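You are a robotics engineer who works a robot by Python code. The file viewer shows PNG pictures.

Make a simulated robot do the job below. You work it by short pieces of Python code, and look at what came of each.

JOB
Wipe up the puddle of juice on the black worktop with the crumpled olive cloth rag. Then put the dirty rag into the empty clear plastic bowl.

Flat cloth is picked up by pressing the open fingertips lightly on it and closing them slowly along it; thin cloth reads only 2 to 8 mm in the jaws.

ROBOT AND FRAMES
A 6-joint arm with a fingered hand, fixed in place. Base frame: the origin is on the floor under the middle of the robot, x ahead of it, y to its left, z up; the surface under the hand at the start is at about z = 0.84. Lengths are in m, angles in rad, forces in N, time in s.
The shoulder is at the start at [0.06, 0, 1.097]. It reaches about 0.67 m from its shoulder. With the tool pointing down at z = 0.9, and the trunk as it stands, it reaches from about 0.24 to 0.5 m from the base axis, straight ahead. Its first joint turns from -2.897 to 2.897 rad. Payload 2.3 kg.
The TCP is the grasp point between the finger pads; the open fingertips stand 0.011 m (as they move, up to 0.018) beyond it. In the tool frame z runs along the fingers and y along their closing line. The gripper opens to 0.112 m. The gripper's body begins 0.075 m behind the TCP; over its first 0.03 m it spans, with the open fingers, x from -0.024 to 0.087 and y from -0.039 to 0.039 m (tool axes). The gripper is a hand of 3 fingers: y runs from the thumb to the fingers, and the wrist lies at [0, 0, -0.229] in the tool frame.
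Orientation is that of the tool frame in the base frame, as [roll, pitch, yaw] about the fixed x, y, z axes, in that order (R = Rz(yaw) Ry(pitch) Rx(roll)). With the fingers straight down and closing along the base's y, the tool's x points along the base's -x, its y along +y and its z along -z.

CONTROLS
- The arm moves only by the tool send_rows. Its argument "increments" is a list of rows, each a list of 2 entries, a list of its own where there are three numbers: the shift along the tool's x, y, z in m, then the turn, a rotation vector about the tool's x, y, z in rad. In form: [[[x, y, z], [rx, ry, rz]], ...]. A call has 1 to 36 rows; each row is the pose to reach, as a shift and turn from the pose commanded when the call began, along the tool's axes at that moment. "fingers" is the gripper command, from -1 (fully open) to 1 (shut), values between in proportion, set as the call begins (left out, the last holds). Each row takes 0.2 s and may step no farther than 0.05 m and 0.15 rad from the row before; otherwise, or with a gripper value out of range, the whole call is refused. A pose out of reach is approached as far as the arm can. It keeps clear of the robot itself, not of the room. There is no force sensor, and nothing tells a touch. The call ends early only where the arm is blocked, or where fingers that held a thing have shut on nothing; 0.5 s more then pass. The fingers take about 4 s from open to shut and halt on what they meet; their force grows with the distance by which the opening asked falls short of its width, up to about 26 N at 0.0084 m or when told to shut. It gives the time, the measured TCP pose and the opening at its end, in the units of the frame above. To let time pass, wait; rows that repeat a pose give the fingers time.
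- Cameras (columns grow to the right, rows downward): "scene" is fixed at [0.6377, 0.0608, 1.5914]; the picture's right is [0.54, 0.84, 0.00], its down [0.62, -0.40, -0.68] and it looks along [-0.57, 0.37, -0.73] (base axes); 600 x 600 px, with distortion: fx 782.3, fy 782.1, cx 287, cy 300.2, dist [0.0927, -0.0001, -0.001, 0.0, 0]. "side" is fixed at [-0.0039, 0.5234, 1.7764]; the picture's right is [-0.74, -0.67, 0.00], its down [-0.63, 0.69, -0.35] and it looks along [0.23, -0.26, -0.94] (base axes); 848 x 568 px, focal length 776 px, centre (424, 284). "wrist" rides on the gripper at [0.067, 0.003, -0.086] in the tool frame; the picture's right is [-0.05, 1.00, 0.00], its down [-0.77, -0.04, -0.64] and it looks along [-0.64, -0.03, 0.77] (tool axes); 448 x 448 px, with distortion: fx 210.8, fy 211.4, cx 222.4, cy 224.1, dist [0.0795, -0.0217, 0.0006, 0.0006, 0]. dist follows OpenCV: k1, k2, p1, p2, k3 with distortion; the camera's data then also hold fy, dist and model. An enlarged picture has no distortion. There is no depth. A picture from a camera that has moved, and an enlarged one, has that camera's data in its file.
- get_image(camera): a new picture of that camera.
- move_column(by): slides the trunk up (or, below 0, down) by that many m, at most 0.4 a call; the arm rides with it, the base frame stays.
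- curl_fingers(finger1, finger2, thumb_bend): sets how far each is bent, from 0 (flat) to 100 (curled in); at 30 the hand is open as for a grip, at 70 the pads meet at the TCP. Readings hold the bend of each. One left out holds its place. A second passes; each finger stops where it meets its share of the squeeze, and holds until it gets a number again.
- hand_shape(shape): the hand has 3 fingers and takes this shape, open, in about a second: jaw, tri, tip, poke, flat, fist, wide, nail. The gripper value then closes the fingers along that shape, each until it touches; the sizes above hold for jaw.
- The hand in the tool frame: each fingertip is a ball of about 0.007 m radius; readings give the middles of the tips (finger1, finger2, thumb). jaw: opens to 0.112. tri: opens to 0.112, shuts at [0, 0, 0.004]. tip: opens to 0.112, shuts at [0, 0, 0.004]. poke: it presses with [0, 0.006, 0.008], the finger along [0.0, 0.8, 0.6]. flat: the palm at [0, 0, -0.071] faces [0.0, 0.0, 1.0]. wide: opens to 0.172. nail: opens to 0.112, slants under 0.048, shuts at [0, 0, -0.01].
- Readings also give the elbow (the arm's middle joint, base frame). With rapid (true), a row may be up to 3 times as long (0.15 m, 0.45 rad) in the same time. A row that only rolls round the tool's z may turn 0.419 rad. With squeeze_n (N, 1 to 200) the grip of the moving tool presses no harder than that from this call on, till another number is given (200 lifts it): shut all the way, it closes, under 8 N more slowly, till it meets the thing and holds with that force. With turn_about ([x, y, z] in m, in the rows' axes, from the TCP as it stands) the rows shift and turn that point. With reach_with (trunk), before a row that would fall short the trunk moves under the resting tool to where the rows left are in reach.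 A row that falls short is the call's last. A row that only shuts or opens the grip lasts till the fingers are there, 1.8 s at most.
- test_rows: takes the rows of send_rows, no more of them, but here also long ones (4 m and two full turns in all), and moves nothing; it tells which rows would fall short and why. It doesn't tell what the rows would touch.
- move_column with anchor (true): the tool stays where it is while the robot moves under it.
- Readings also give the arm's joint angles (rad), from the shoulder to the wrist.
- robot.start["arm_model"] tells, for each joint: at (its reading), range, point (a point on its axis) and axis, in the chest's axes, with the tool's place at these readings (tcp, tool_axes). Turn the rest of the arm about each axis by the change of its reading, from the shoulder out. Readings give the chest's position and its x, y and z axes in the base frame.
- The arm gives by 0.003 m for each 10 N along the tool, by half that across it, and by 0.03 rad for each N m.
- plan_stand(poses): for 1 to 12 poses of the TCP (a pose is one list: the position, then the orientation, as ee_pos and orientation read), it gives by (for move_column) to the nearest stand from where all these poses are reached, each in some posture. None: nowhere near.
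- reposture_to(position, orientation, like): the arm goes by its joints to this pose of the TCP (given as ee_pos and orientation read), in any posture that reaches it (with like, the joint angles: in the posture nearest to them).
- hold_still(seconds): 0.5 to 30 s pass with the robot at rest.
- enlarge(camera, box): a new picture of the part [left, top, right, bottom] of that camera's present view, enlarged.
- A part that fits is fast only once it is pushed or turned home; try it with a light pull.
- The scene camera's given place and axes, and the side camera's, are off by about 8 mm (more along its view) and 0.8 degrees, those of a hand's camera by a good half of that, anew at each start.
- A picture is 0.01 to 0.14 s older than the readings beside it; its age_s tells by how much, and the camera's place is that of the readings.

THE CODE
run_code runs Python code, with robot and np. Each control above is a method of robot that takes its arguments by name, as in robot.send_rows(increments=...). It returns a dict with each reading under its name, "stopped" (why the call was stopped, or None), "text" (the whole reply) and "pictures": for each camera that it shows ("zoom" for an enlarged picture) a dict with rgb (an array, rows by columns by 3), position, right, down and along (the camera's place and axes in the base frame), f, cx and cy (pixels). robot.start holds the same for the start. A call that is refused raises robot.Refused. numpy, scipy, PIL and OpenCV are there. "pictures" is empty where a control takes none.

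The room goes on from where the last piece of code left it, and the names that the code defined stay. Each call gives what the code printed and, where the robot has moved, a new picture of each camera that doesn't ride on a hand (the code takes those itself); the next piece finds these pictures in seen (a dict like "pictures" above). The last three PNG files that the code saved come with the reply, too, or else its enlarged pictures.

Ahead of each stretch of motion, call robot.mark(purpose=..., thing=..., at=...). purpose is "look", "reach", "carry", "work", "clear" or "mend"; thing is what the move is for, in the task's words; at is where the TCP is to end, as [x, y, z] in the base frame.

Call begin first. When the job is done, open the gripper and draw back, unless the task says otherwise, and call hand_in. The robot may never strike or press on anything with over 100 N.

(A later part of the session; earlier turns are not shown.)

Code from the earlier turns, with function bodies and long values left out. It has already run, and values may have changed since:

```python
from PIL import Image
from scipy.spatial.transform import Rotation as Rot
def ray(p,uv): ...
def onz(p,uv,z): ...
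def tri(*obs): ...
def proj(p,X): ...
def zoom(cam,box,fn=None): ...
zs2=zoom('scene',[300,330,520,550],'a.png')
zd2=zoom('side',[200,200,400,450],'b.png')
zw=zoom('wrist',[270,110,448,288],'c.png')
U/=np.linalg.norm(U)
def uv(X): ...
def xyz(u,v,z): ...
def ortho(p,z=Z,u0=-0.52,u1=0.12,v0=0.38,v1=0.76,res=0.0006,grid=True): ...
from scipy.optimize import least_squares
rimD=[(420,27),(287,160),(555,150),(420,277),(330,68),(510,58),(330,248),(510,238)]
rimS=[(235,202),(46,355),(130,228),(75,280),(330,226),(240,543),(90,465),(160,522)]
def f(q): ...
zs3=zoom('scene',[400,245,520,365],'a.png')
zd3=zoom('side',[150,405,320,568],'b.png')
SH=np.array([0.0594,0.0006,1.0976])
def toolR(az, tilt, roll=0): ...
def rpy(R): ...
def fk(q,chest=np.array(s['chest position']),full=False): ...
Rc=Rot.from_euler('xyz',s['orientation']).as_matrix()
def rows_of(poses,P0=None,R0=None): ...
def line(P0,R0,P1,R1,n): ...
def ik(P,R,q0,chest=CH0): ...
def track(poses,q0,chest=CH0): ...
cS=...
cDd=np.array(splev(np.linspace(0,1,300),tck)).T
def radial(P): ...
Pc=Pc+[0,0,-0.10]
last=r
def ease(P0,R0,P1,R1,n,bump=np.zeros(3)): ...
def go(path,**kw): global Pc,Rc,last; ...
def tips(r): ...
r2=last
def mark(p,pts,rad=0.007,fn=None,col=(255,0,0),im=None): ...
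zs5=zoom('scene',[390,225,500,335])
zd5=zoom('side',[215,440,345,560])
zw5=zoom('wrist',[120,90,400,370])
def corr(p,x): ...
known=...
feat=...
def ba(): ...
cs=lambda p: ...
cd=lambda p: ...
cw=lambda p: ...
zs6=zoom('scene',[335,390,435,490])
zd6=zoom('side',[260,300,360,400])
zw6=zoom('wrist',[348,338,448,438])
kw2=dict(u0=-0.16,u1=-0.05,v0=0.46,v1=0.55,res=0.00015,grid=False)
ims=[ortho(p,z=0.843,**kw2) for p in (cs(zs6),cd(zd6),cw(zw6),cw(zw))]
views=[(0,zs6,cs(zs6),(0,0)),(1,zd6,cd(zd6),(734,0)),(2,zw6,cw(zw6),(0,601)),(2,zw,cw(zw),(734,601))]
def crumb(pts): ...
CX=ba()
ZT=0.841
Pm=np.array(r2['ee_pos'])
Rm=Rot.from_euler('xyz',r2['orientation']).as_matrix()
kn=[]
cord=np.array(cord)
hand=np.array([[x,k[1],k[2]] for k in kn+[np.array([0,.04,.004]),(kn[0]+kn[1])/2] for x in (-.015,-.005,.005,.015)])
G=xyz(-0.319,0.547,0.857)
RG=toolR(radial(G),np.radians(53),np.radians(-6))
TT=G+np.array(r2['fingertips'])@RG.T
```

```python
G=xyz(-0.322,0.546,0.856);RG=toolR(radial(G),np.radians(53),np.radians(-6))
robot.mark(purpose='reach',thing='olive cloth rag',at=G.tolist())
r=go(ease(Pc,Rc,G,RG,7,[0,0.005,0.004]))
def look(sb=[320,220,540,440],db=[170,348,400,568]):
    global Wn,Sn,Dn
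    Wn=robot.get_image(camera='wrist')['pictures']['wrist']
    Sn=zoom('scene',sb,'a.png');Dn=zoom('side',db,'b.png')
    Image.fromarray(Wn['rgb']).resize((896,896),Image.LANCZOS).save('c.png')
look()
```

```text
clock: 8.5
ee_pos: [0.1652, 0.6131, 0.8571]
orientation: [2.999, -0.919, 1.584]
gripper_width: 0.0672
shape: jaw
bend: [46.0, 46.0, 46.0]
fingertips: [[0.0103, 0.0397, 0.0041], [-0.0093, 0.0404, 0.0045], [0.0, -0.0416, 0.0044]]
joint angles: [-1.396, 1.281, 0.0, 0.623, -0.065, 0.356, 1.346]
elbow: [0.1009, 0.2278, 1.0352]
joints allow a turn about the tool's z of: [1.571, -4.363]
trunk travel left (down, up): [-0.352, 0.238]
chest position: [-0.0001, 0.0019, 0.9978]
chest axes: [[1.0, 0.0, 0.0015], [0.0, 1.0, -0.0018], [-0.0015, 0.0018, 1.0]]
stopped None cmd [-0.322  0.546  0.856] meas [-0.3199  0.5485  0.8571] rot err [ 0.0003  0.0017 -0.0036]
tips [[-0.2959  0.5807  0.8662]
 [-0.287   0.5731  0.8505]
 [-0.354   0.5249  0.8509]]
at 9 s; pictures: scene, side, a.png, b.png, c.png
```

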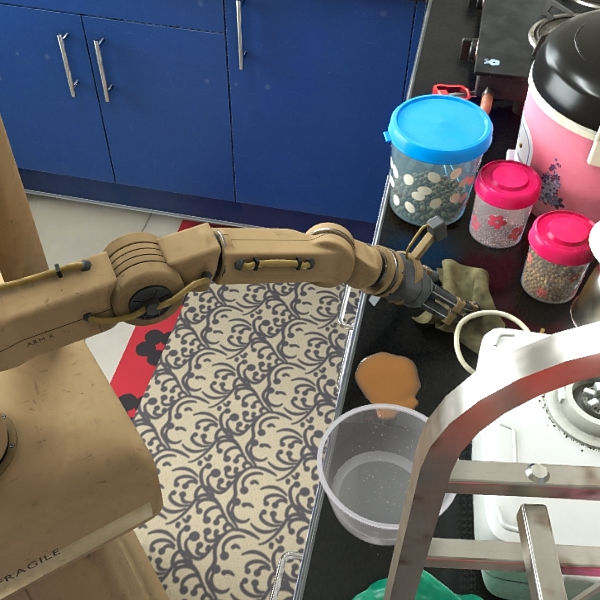

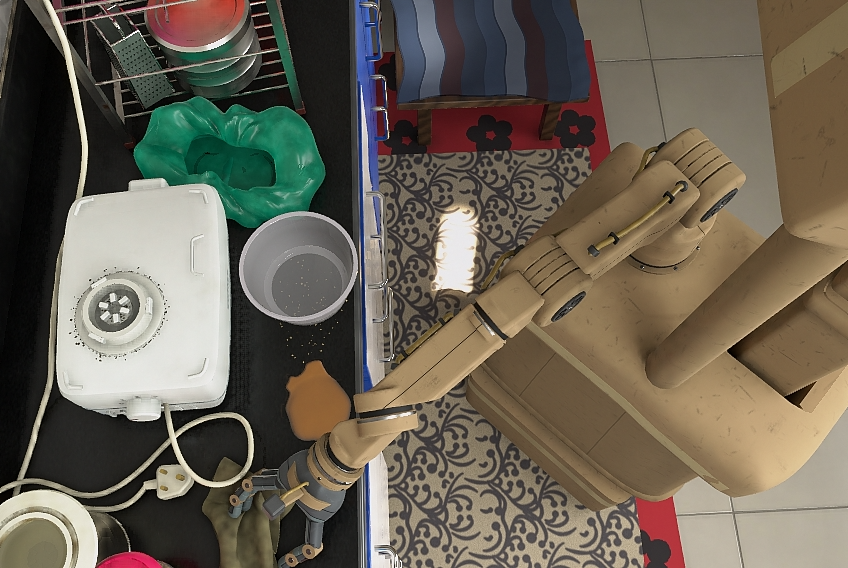

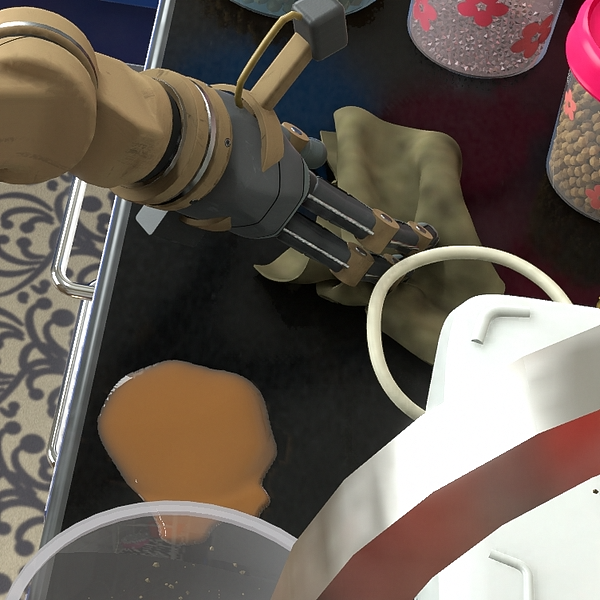

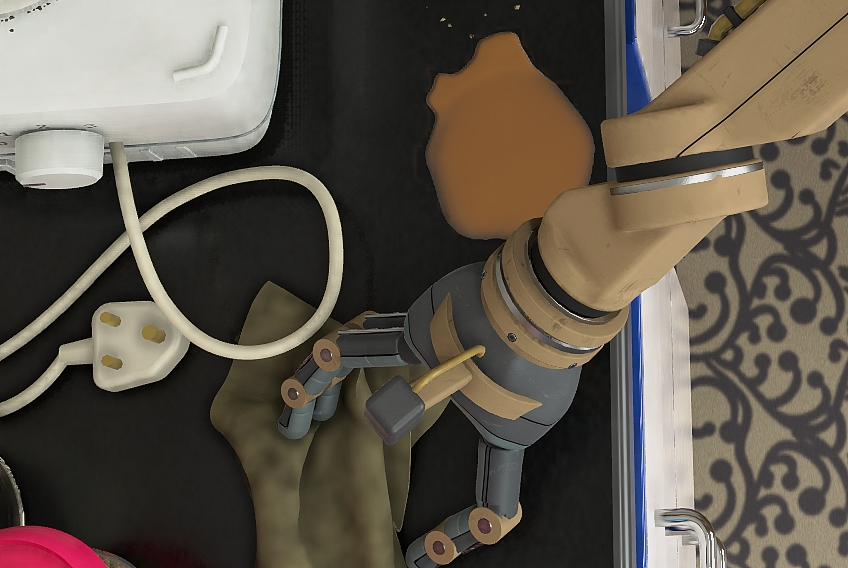

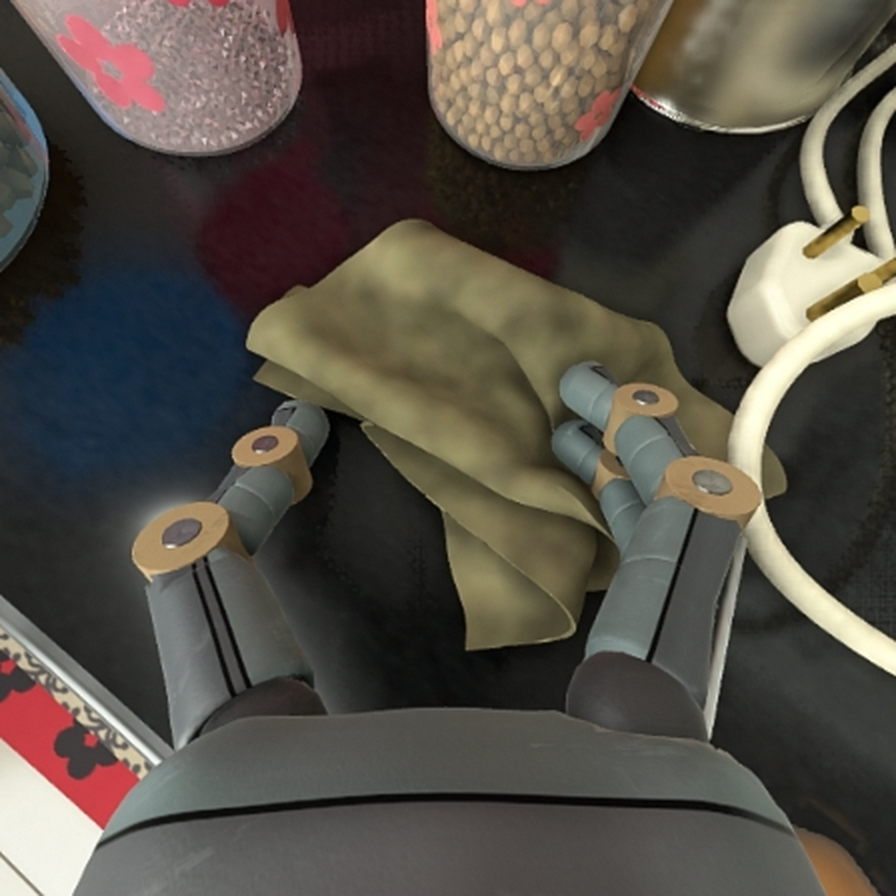

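```python
G2=Pc+[0,0,-0.001]
r=go([(G2,Rc)]*12,fingers=1)
look()
```

```text
clock: 11.5
ee_pos: [0.1649, 0.613, 0.8574]
orientation: [2.994, -0.921, 1.586]
gripper_width: 0.0089
shape: jaw
bend: [71.0, 52.0, 70.0]
fingertips: [[0.0099, 0.0037, 0.0046], [-0.0103, 0.032, 0.0036], [0.0, -0.0072, 0.0046]]
joint angles: [-1.398, 1.281, 0.0, 0.625, -0.075, 0.354, 1.354]
elbow: [0.0992, 0.2256, 1.0339]
joints allow a turn about the tool's z of: [1.571, -4.363]
trunk travel left (down, up): [-0.352, 0.238]
chest position: [-0.0001, 0.0016, 0.9977]
chest axes: [[1.0, 0.0, 0.0015], [0.0, 1.0, -0.0015], [-0.0015, 0.0015, 1.0]]
stopped None cmd [-0.322  0.546  0.855] meas [-0.3201  0.5482  0.8574] rot err [-0.0031  0.0039 -0.0046]
tips [[-0.3237  0.5577  0.8629]
 [-0.2927  0.5665  0.8499]
 [-0.3278  0.5466  0.854 ]]
at 12 s; pictures: scene, side, a.png, b.png, c.png
```

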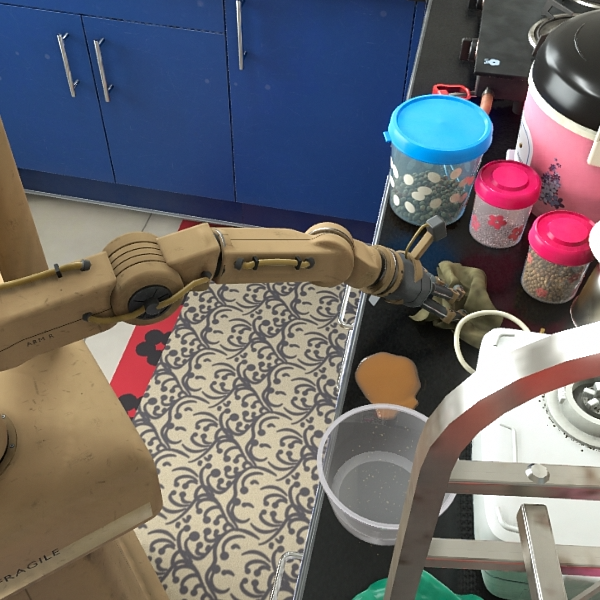

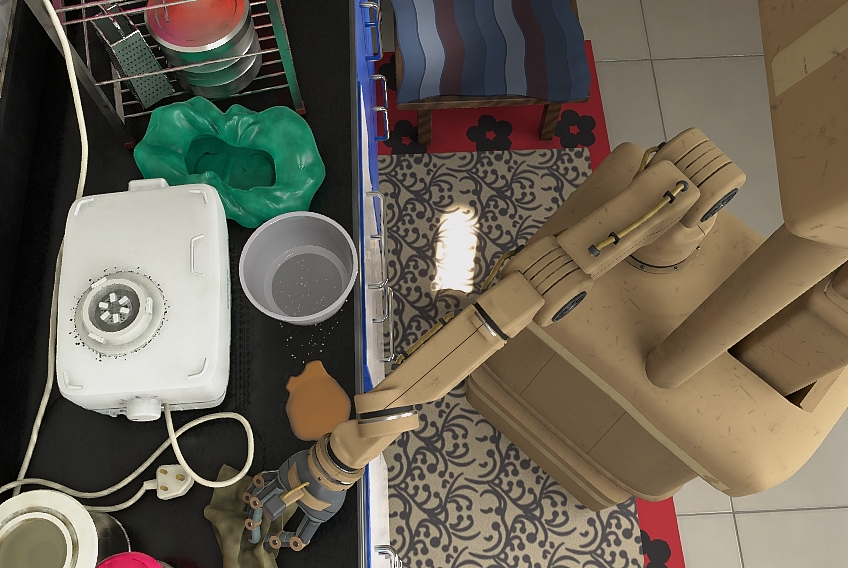

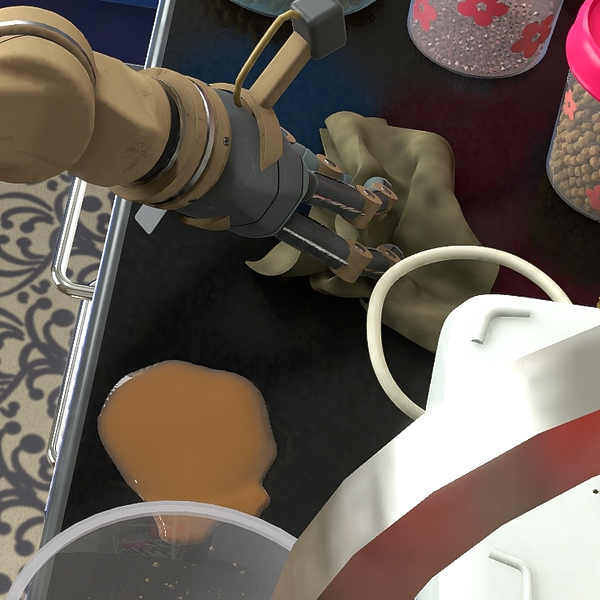

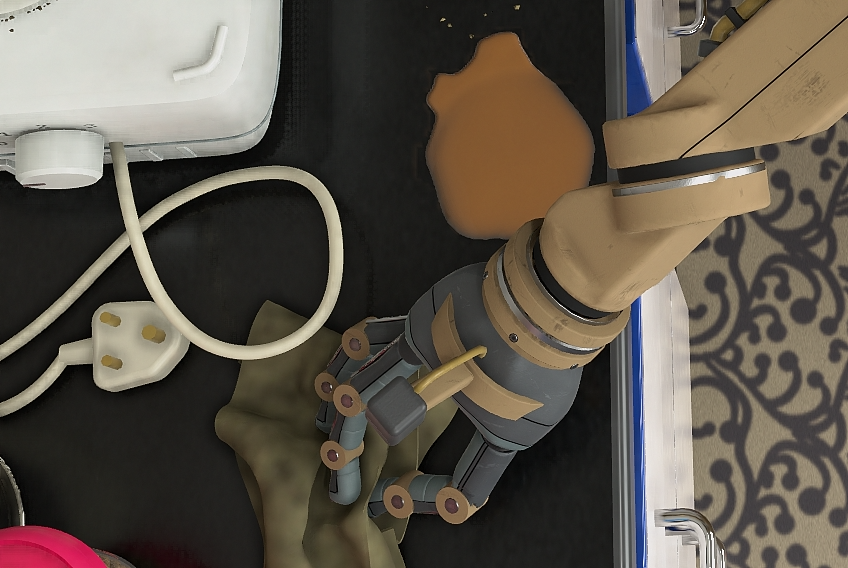

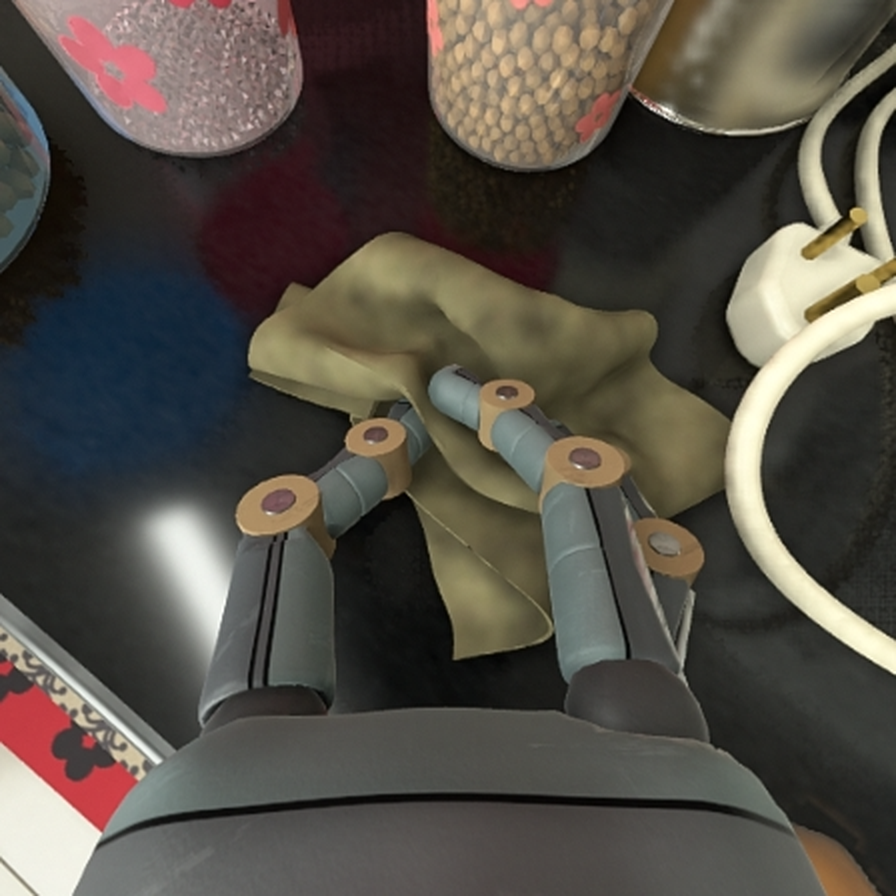

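```python
r=go([(Pc+[0,0,dz],Rc) for dz in (0.002,0.003,0.004,0.0045,0.005,0.0055,0.006,0.0065)],fingers=1)
look()
```

```text
clock: 13.7
ee_pos: [0.1639, 0.6138, 0.8629]
orientation: [3.003, -0.922, 1.582]
gripper_width: 0.0001
shape: jaw
bend: [70.0, 68.0, 70.0]
fingertips: [[0.0108, 0.0047, 0.007], [-0.0101, 0.012, 0.0002], [-0.0002, 0.0004, 0.002]]
joint angles: [-1.396, 1.267, 0.0, 0.62, -0.07, 0.377, 1.342]
elbow: [0.0986, 0.2226, 1.0385]
joints allow a turn about the tool's z of: [1.571, -4.363]
trunk travel left (down, up): [-0.352, 0.238]
chest position: [0.0, 0.0022, 0.9977]
chest axes: [[1.0, 0.0, 0.0014], [0.0, 1.0, -0.0021], [-0.0014, 0.0021, 1.0]]
stopped None cmd [-0.322   0.546   0.8615] meas [-0.3214  0.548   0.8629] rot err [ 0.0027  0.0045 -0.002 ]
tips [[-0.3257  0.5601  0.8677]
 [-0.3079  0.5516  0.8557]
 [-0.3219  0.5495  0.8616]]
at 14 s; pictures: scene, side, a.png, b.png, c.png
```

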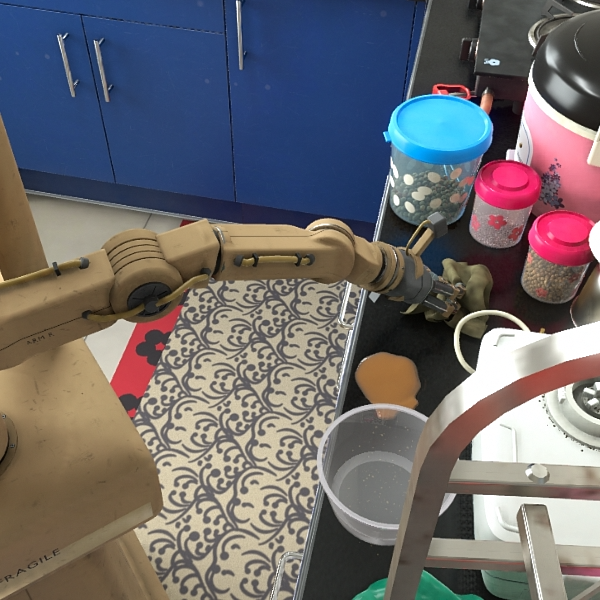

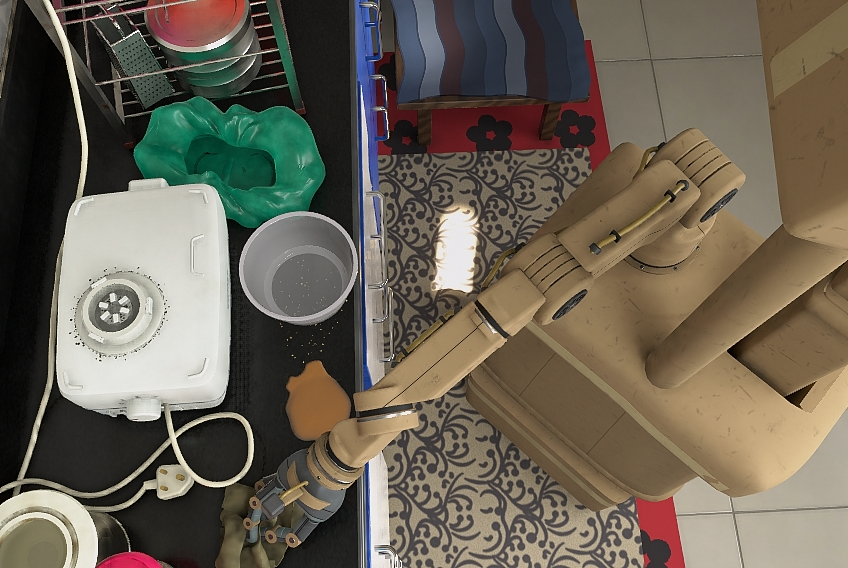

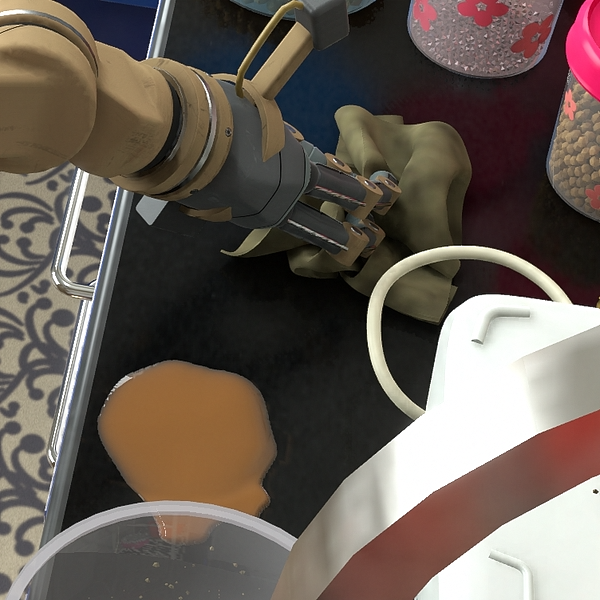

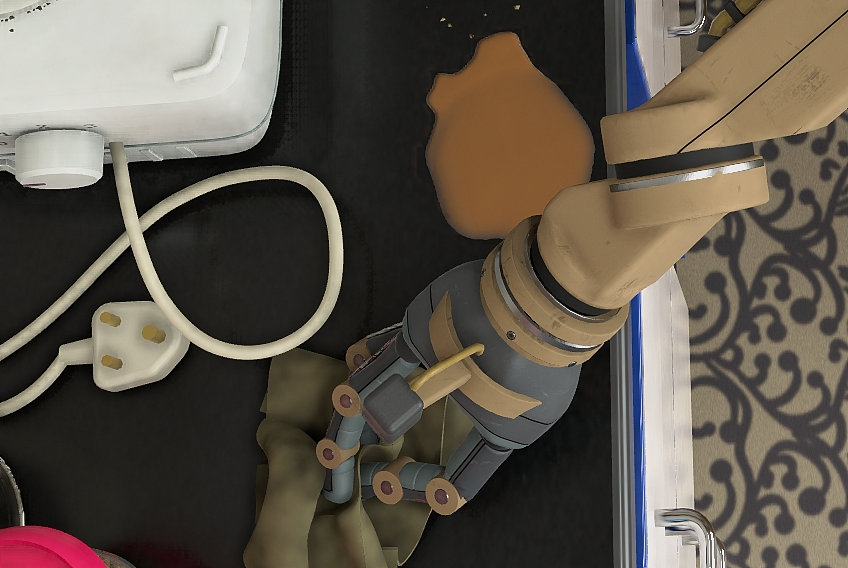

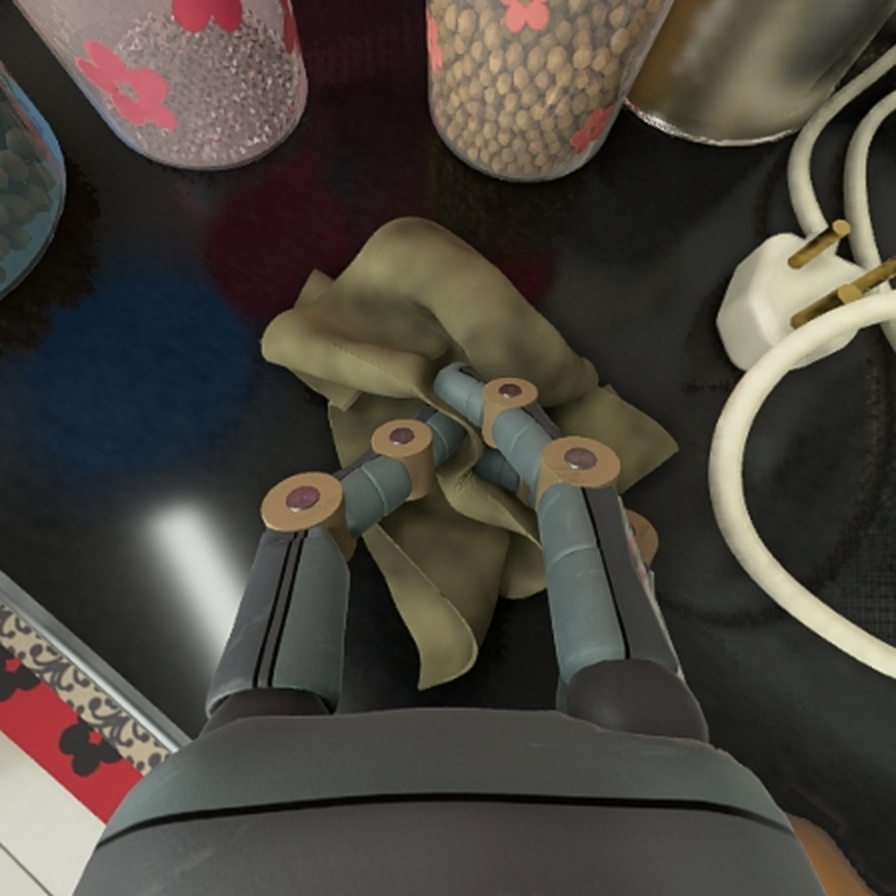

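```python
A=xyz(-0.275,0.490,0.862);RA=toolR(radial(A),np.radians(38),np.radians(-4))
robot.mark(purpose='carry',thing='olive cloth rag',at=A.tolist())
path=ease(Pc,Rc,A,RA,11,xyz(-0.012,-0.010,0.022))
print(robot.test_rows(increments=rows_of(path))['text'])
r=go(path)
look()
```

```text
every row is in reach
fingertips at the last pose, as now bent (base frame): [[0.164, 0.552, 0.864], [0.168, 0.531, 0.857], [0.157, 0.541, 0.861]]
clock: 16.4
ee_pos: [0.1583, 0.5403, 0.8623]
orientation: [3.084, -0.661, 1.486]
gripper_width: 0.0001
shape: jaw
bend: [70.0, 68.0, 70.0]
fingertips: [[0.0108, 0.0047, 0.007], [-0.0101, 0.012, 0.0002], [0.0006, 0.0004, 0.0018]]
joint angles: [-1.389, 0.941, 0.0, 1.082, -0.127, 0.525, 1.356]
elbow: [0.0947, 0.1997, 1.1077]
joints allow a turn about the tool's z of: [1.571, -4.363]
trunk travel left (down, up): [-0.352, 0.238]
chest position: [0.0, 0.002, 0.9977]
chest axes: [[1.0, 0.0, 0.0014], [0.0, 1.0, -0.0019], [-0.0014, 0.0019, 1.0]]
stopped None cmd [-0.275  0.49   0.862] meas [-0.273   0.4924  0.8623] rot err [-0.0016 -0.0002 -0.002 ]
tips [[-0.2774  0.5053  0.8636]
 [-0.2585  0.4939  0.8565]
 [-0.2737  0.4939  0.8613]]
at 16 s; pictures: scene, side, a.png, b.png, c.png
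```

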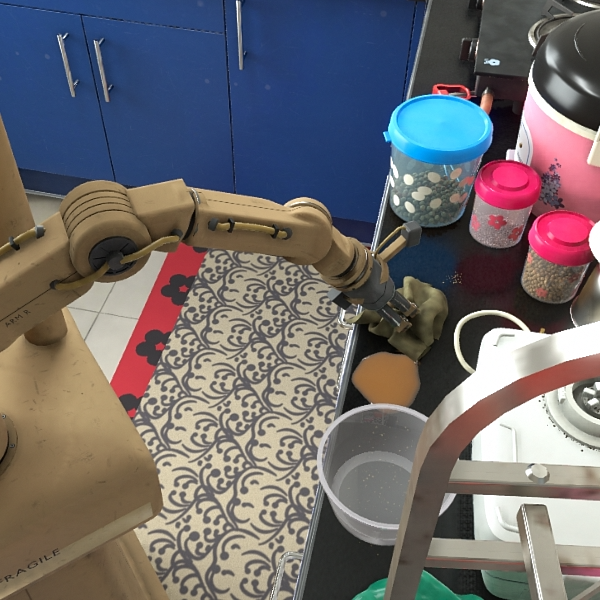

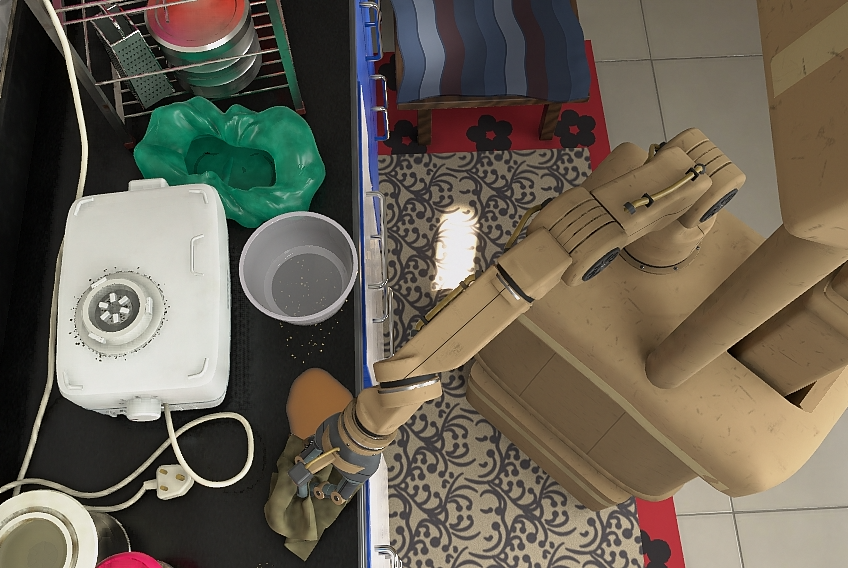

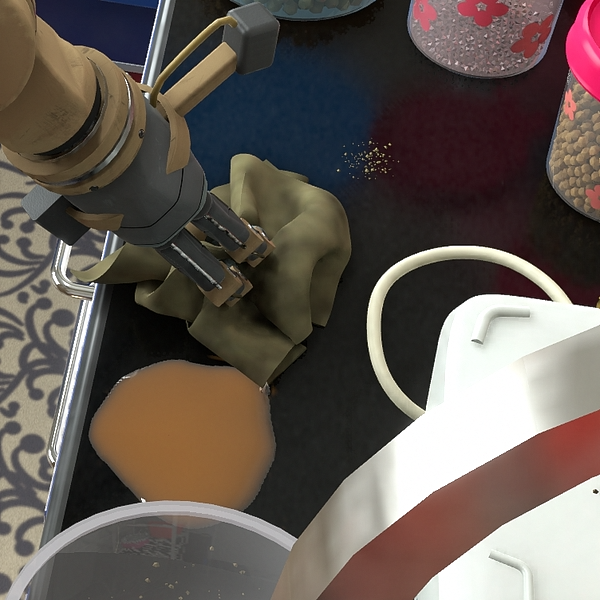

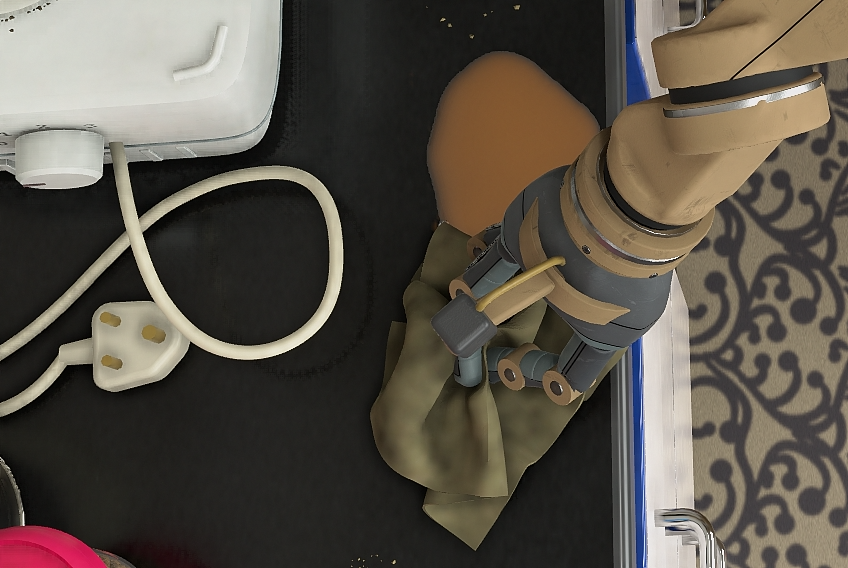

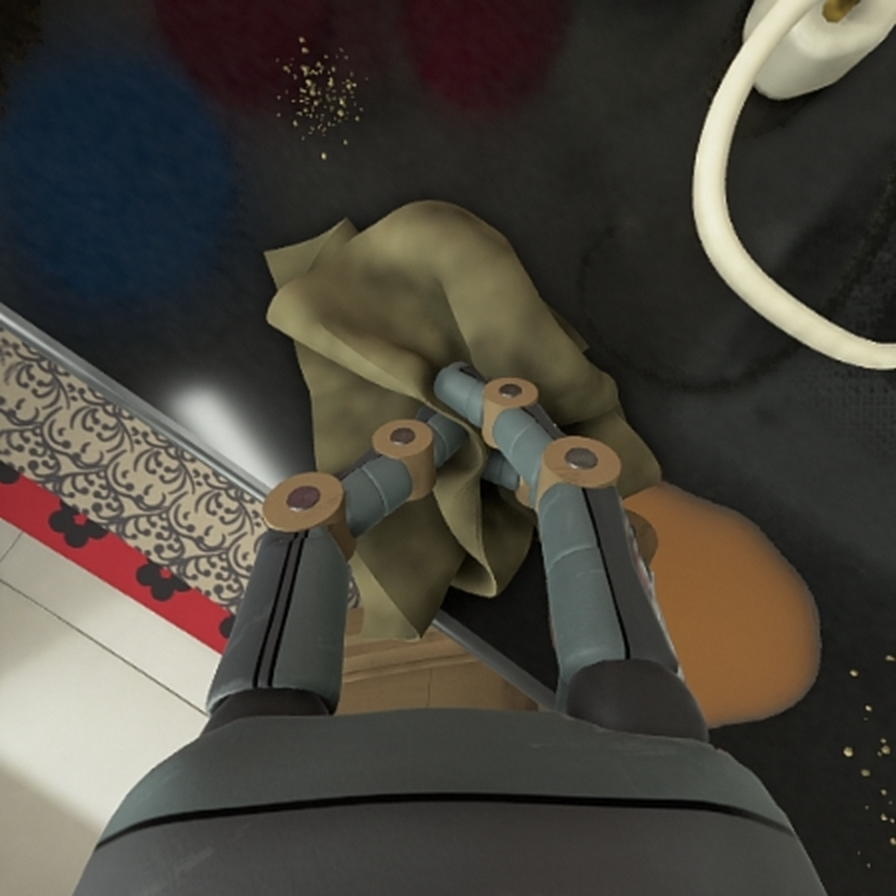

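```python
kw=dict(u0=-0.38,u1=-0.04,v0=0.40,v1=0.62,res=0.0004)
def maps():
    for p,fn in((cs(Sn),'a.png'),(cd(Dn),'b.png'),(cw(Wn),'c.png')): Image.fromarray(ortho(p,z=ZT,**kw)).save(fn)
maps()
def f(q):
    return [np.linalg.norm(onz(p,a,q[2])[:2]-q[:2])-q[3] for p,L in((cd(zd2),rimD),(cs(zs2),rimS)) for a in L]
o=least_squares(f,[0.35,0.35,0.92,0.07]);print(o.x,o.fun,uv(o.x[:3]));bowl=o.x
```

```text
[0.3478 0.3651 0.9124 0.0708] [ 0.0011 -0.0006  0.0009  0.0003 -0.0011 -0.0007 -0.0005 -0.0004  0.0008
  0.0005 -0.0007 -0.0015  0.0013  0.0004 -0.0004  0.0007] [-0.0152  0.504   0.9124]
at 16 s; pictures: a.png, b.png, c.png
```

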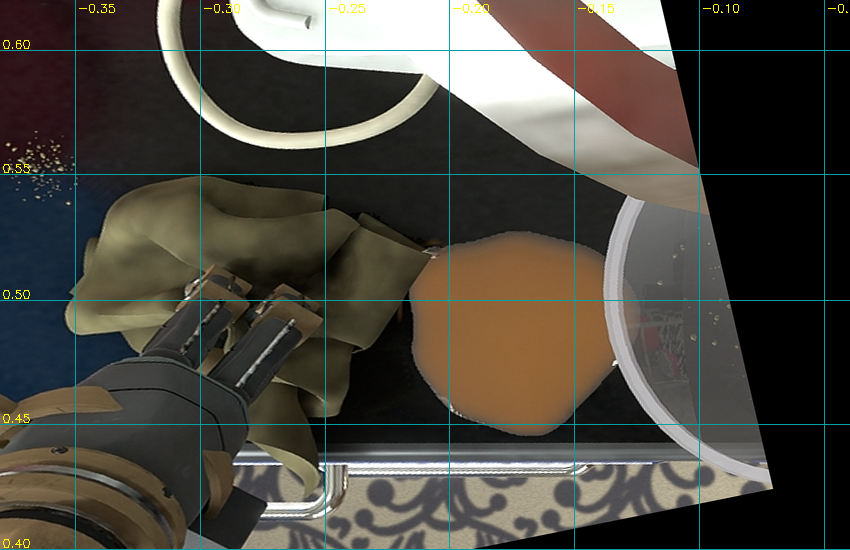

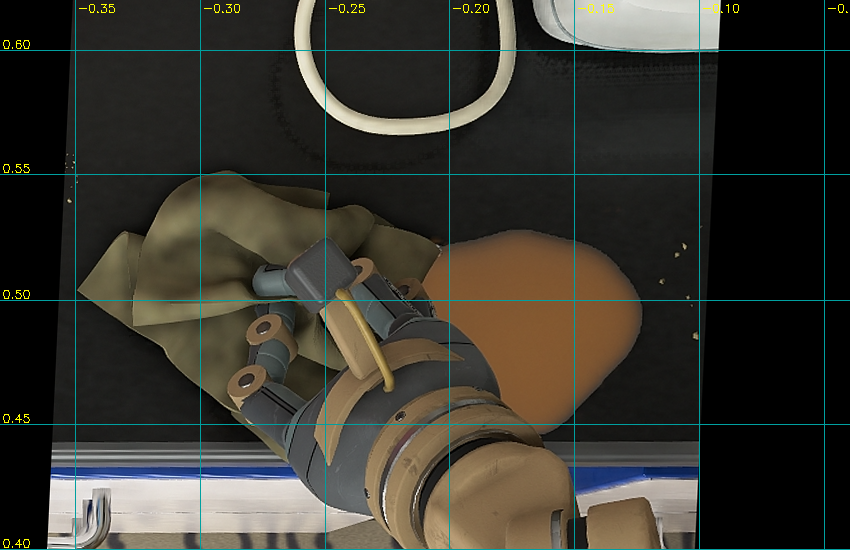

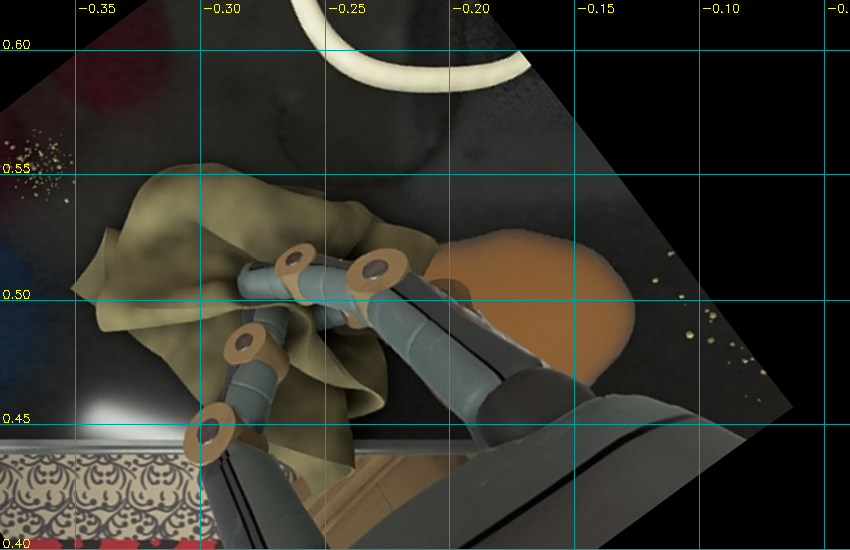

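```python
from scipy.interpolate import PchipInterpolator
def wpath(pts,step,t0,t1,r0=-4,r1=-4):
    P=np.array([uv(Pc)]+[list(p) for p in pts]);d=np.r_[0,np.cumsum(np.linalg.norm(np.diff(P,axis=0),axis=1))]
    n=int(np.ceil(d[-1]/step));f=PchipInterpolator(d,P);out=[]
    for k in range(1,n+1):
        a=k/n;X=xyz(*f(a*d[-1]));out.append((X,toolR(radial(X),np.radians(t0+(t1-t0)*a),np.radians(r0+(r1-r0)*a))))
    return out
path=wpath([(-0.255,0.479,0.859),(-0.23,0.474,0.8585),(-0.20,0.474,0.8585)],0.005,38,33)
robot.mark(purpose='work',thing='puddle of juice',at=path[-1][0].tolist())
r=go(path);look(sb=[300,240,520,460],db=[180,310,410,530]);
```

```text
clock: 20.1
ee_pos: [0.1996, 0.4747, 0.8581]
orientation: [3.093, -0.577, 1.379]
gripper_width: 0.0001
shape: jaw
bend: [70.0, 68.0, 70.0]
fingertips: [[0.0108, 0.0047, 0.007], [-0.0101, 0.012, 0.0002], [0.0006, 0.0004, 0.0018]]
joint angles: [-1.279, 0.747, 0.0, 1.429, -0.094, 0.445, 1.358]
elbow: [0.111, 0.1686, 1.1464]
joints allow a turn about the tool's z of: [1.571, -4.363]
trunk travel left (down, up): [-0.352, 0.238]
chest position: [0.0, 0.0019, 0.9977]
chest axes: [[1.0, 0.0, 0.0014], [0.0, 1.0, -0.0018], [-0.0014, 0.0018, 1.0]]
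stopped None cmd [-0.2     0.474   0.8585] meas [-0.1973  0.4756  0.8581] rot err [ 0.0001  0.0029 -0.0051]
tips [[-0.2004  0.489   0.8583]
 [-0.1825  0.4753  0.8529]
 [-0.1978  0.4771  0.8569]]
at 20 s; pictures: scene, side, a.png, b.png, c.png
```

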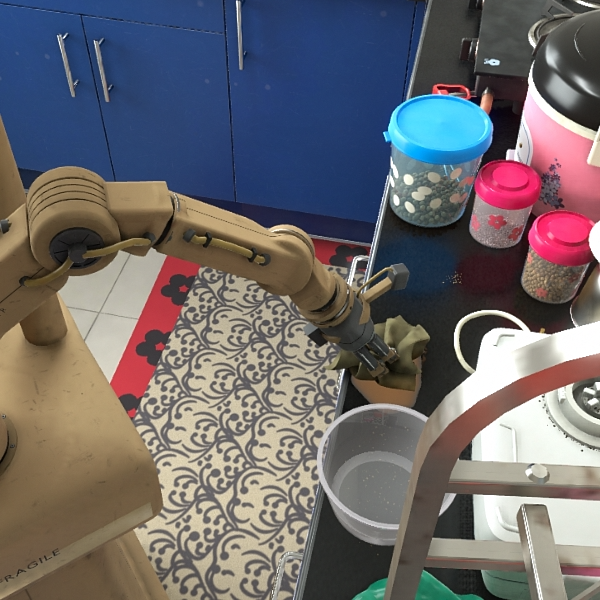

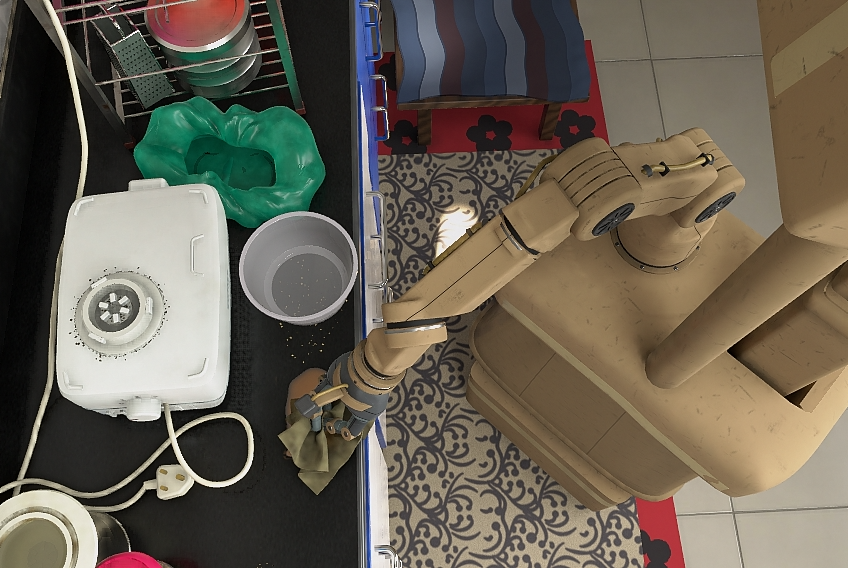

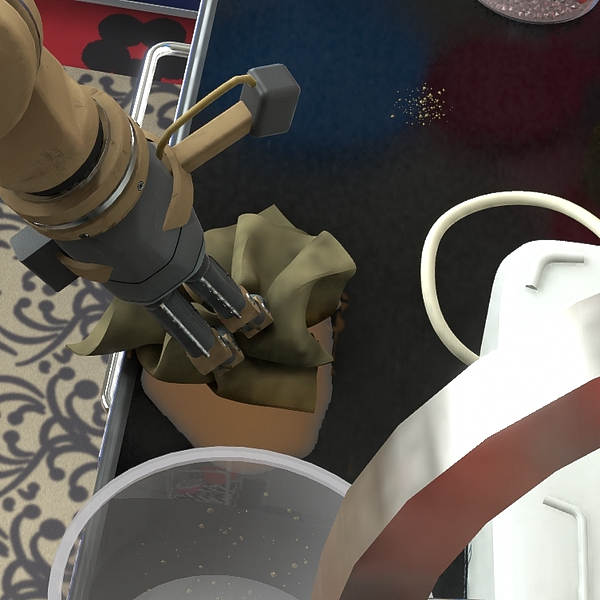

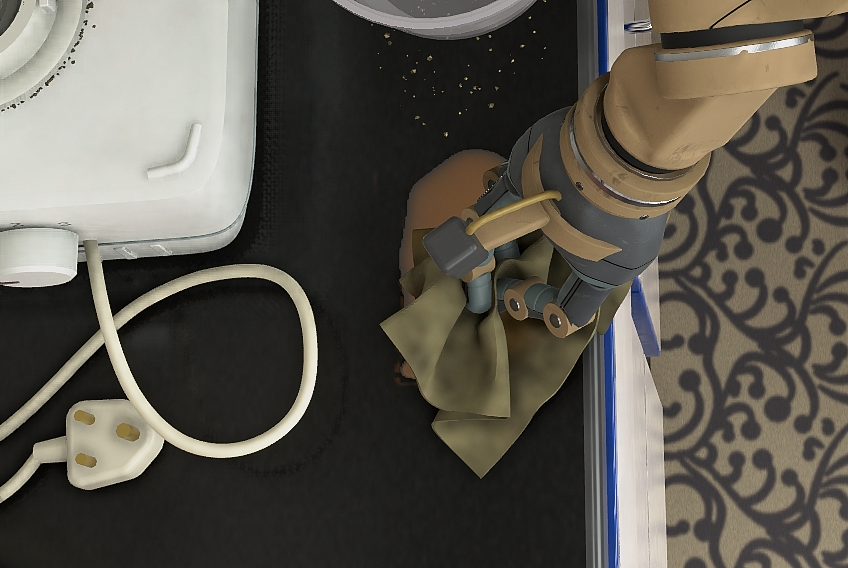

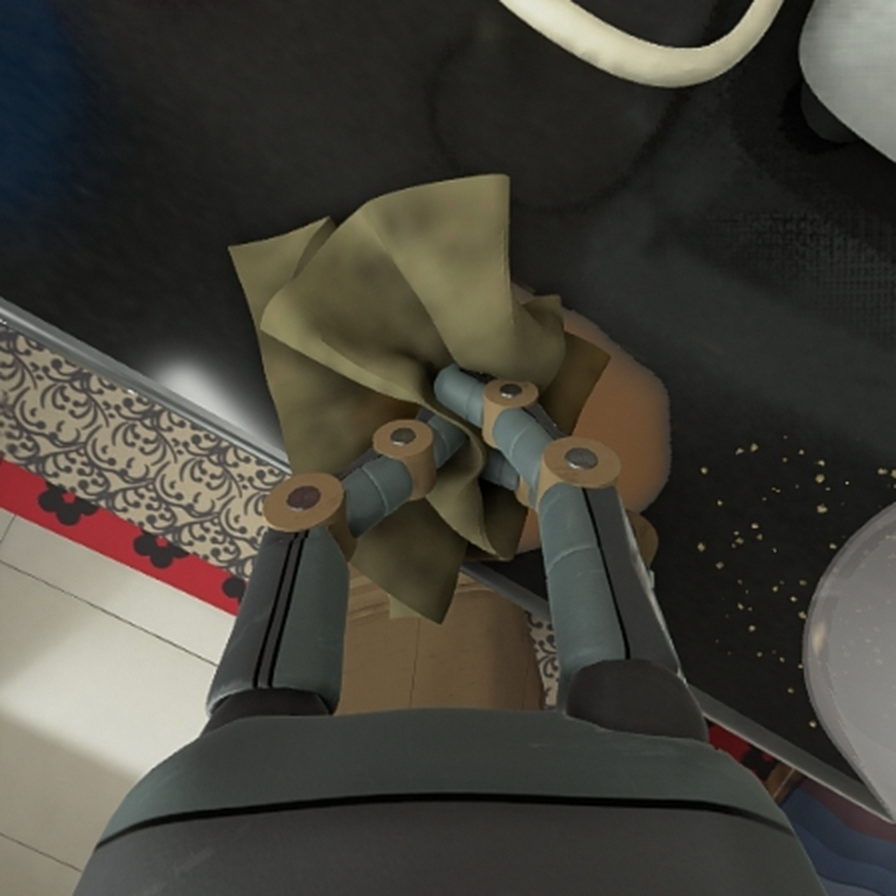

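```python
maps()
HP=np.array([[x,y,z] for x in (-.02,0,.02) for y,z in [(.02,0),(.032,-.015),(.045,-.03),(.045,-.045),(.044,-.06),(.042,-.075),(-.035,-.035),(-.04,-.075)]]+[[.035*np.cos(a),.04*np.sin(a),z] for a in np.linspace(0,6.28,16) for z in (-.08,-.1,-.12,-.14)]+[[-.06,y,z] for y in(-.03,0,.03) for z in (-.11,-.14)])
def bowl_clear(P,R):
    X=P+HP@R.T;rr=np.linalg.norm(X[:,:2]-bowl[:2],axis=1)
    zz=np.linspace(ZT,bowl[2],12);rad=np.linspace(0.056,bowl[3],12)
    return np.min(np.hypot(rr[:,None]-rad,X[:,2:3]-zz))
def wp(keys,step):
    # keys: u,v,z,tilt,daz ; first key is the present one
    K=np.array(keys,float);d=np.r_[0,np.cumsum(np.linalg.norm(np.diff(K[:,:3],axis=0),axis=1))]
    n=int(np.ceil(d[-1]/step));f=PchipInterpolator(d,K);out=[]
    for k in range(1,n+1):
        a=f(k/n*d[-1]);X=xyz(*a[:3]);out.append((X,toolR(radial(X)+np.radians(a[4]),np.radians(a[3]),np.radians(-4))))
    return out
keys=[(-0.20,0.474,0.8585,33,0),(-0.17,0.470,0.8585,32,-10),(-0.145,0.477,0.8585,32,-22),(-0.139,0.495,0.8585,32,-26),(-0.152,0.511,0.8585,32,-22),(-0.18,0.515,0.8585,33,-12),(-0.22,0.513,0.8585,35,-3)]
path=wp(keys,0.0052);print(len(path))
for (q,e),(P,R) in zip(track(path,last['joint angles'],np.array(last['chest position'])),path): print(uv(P),q.round(2),round(e,4),round(bowl_clear(P+0.003*U,R),3))
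print(robot.test_rows(increments=rows_of(path))['text'])
```

```text
32
[-0.1949  0.4725  0.8585] [-1.3   0.74  0.    1.44 -0.17  0.45  1.47] 0.0 0.057
[-0.1897  0.4714  0.8585] [-1.3   0.72  0.    1.46 -0.22  0.45  1.55] 0.0 0.054
[-0.1846  0.4707  0.8585] [-1.3   0.72  0.    1.48 -0.27  0.45  1.63] 0.0 0.052
[-0.1796  0.4702  0.8585] [-1.3   0.71  0.    1.49 -0.33  0.46  1.72] 0.0 0.048
[-0.1745  0.47    0.8585] [-1.3   0.7   0.    1.5  -0.39  0.47  1.8 ] 0.0 0.045
[-0.1695  0.47    0.8585] [-1.3   0.7   0.    1.51 -0.45  0.47  1.89] 0.0 0.041
[-0.164   0.4704  0.8585] [-1.31  0.69  0.    1.52 -0.51  0.49  1.99] 0.0 0.036
[-0.1583  0.4715  0.8585] [-1.31  0.69  0.    1.51 -0.58  0.51  2.09] 0.0 0.03
[-0.1528  0.473   0.8585] [-1.31  0.7   0.    1.51 -0.64  0.54  2.18] 0.0 0.025
[-0.1481  0.4749  0.8585] [-1.32  0.71  0.    1.49 -0.68  0.58  2.25] 0.0 0.021
[-0.1449  0.4771  0.8585] [-1.32  0.72  0.    1.47 -0.71  0.61  2.29] 0.0 0.018
[-0.1426  0.4807  0.8585] [-1.32  0.73  0.    1.44 -0.72  0.64  2.31] 0.0 0.015
[-0.1406  0.4861  0.8585] [-1.31  0.76  0.    1.39 -0.73  0.68  2.31] 0.0 0.012
[-0.1393  0.4917  0.8585] [-1.31  0.78  0.    1.34 -0.73  0.71  2.3 ] 0.0 0.01
[-0.1392  0.4965  0.8585] [-1.3   0.8   0.    1.3  -0.72  0.73  2.28] 0.0 0.009
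[-0.1412  0.5014  0.8585] [-1.3   0.83  0.    1.26 -0.7   0.74  2.24] 0.0 0.01
[-0.1449  0.506   0.8585] [-1.29  0.85  0.    1.22 -0.68  0.75  2.19] 0.0 0.013
[-0.1492  0.5096  0.8585] [-1.29  0.87  0.    1.18 -0.65  0.75  2.14] 0.0 0.017
[-0.1533  0.5114  0.8585] [-1.29  0.87  0.    1.17 -0.63  0.75  2.09] 0.0 0.021
[-0.1578  0.5126  0.8585] [-1.29  0.88  0.    1.16 -0.6   0.74  2.04] 0.0 0.025
[-0.1629  0.5135  0.8585] [-1.29  0.88  0.    1.15 -0.57  0.72  1.99] 0.0 0.029
[-0.1682  0.5143  0.8585] [-1.29  0.89  0.    1.14 -0.53  0.7   1.93] 0.0 0.032
[-0.1737  0.5148  0.8585] [-1.29  0.89  0.    1.14 -0.49  0.68  1.87] 0.0 0.037
[-0.179   0.515   0.8585] [-1.29  0.9   0.    1.13 -0.46  0.67  1.82] 0.0 0.04
[-0.1841  0.515   0.8585] [-1.29  0.9   0.    1.13 -0.43  0.66  1.77] 0.0 0.044
[-0.1892  0.515   0.8585] [-1.29  0.9   0.    1.12 -0.4   0.65  1.72] 0.0 0.047
[-0.1943  0.5149  0.8585] [-1.29  0.91  0.    1.11 -0.37  0.64  1.68] 0.0 0.05
[-0.1995  0.5148  0.8585] [-1.3   0.92  0.    1.1  -0.34  0.63  1.63] 0.0 0.054
[-0.2046  0.5145  0.8585] [-1.3   0.92  0.    1.09 -0.31  0.63  1.59] 0.0 0.057
[-0.2097  0.5142  0.8585] [-1.3   0.93  0.    1.08 -0.29  0.62  1.55] 0.0 0.061
[-0.2149  0.5137  0.8585] [-1.3   0.93  0.    1.07 -0.26  0.62  1.51] 0.0 0.065
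[-0.22    0.513   0.8585] [-1.31  0.94  0.    1.07 -0.24  0.61  1.48] 0.0 0.069
every row is in reach
fingertips at the last pose, as now bent (base frame): [[0.22, 0.528, 0.859], [0.222, 0.506, 0.854], [0.213, 0.518, 0.858]]
at 20 s; pictures: scene, side, a.png, b.png, c.png
```

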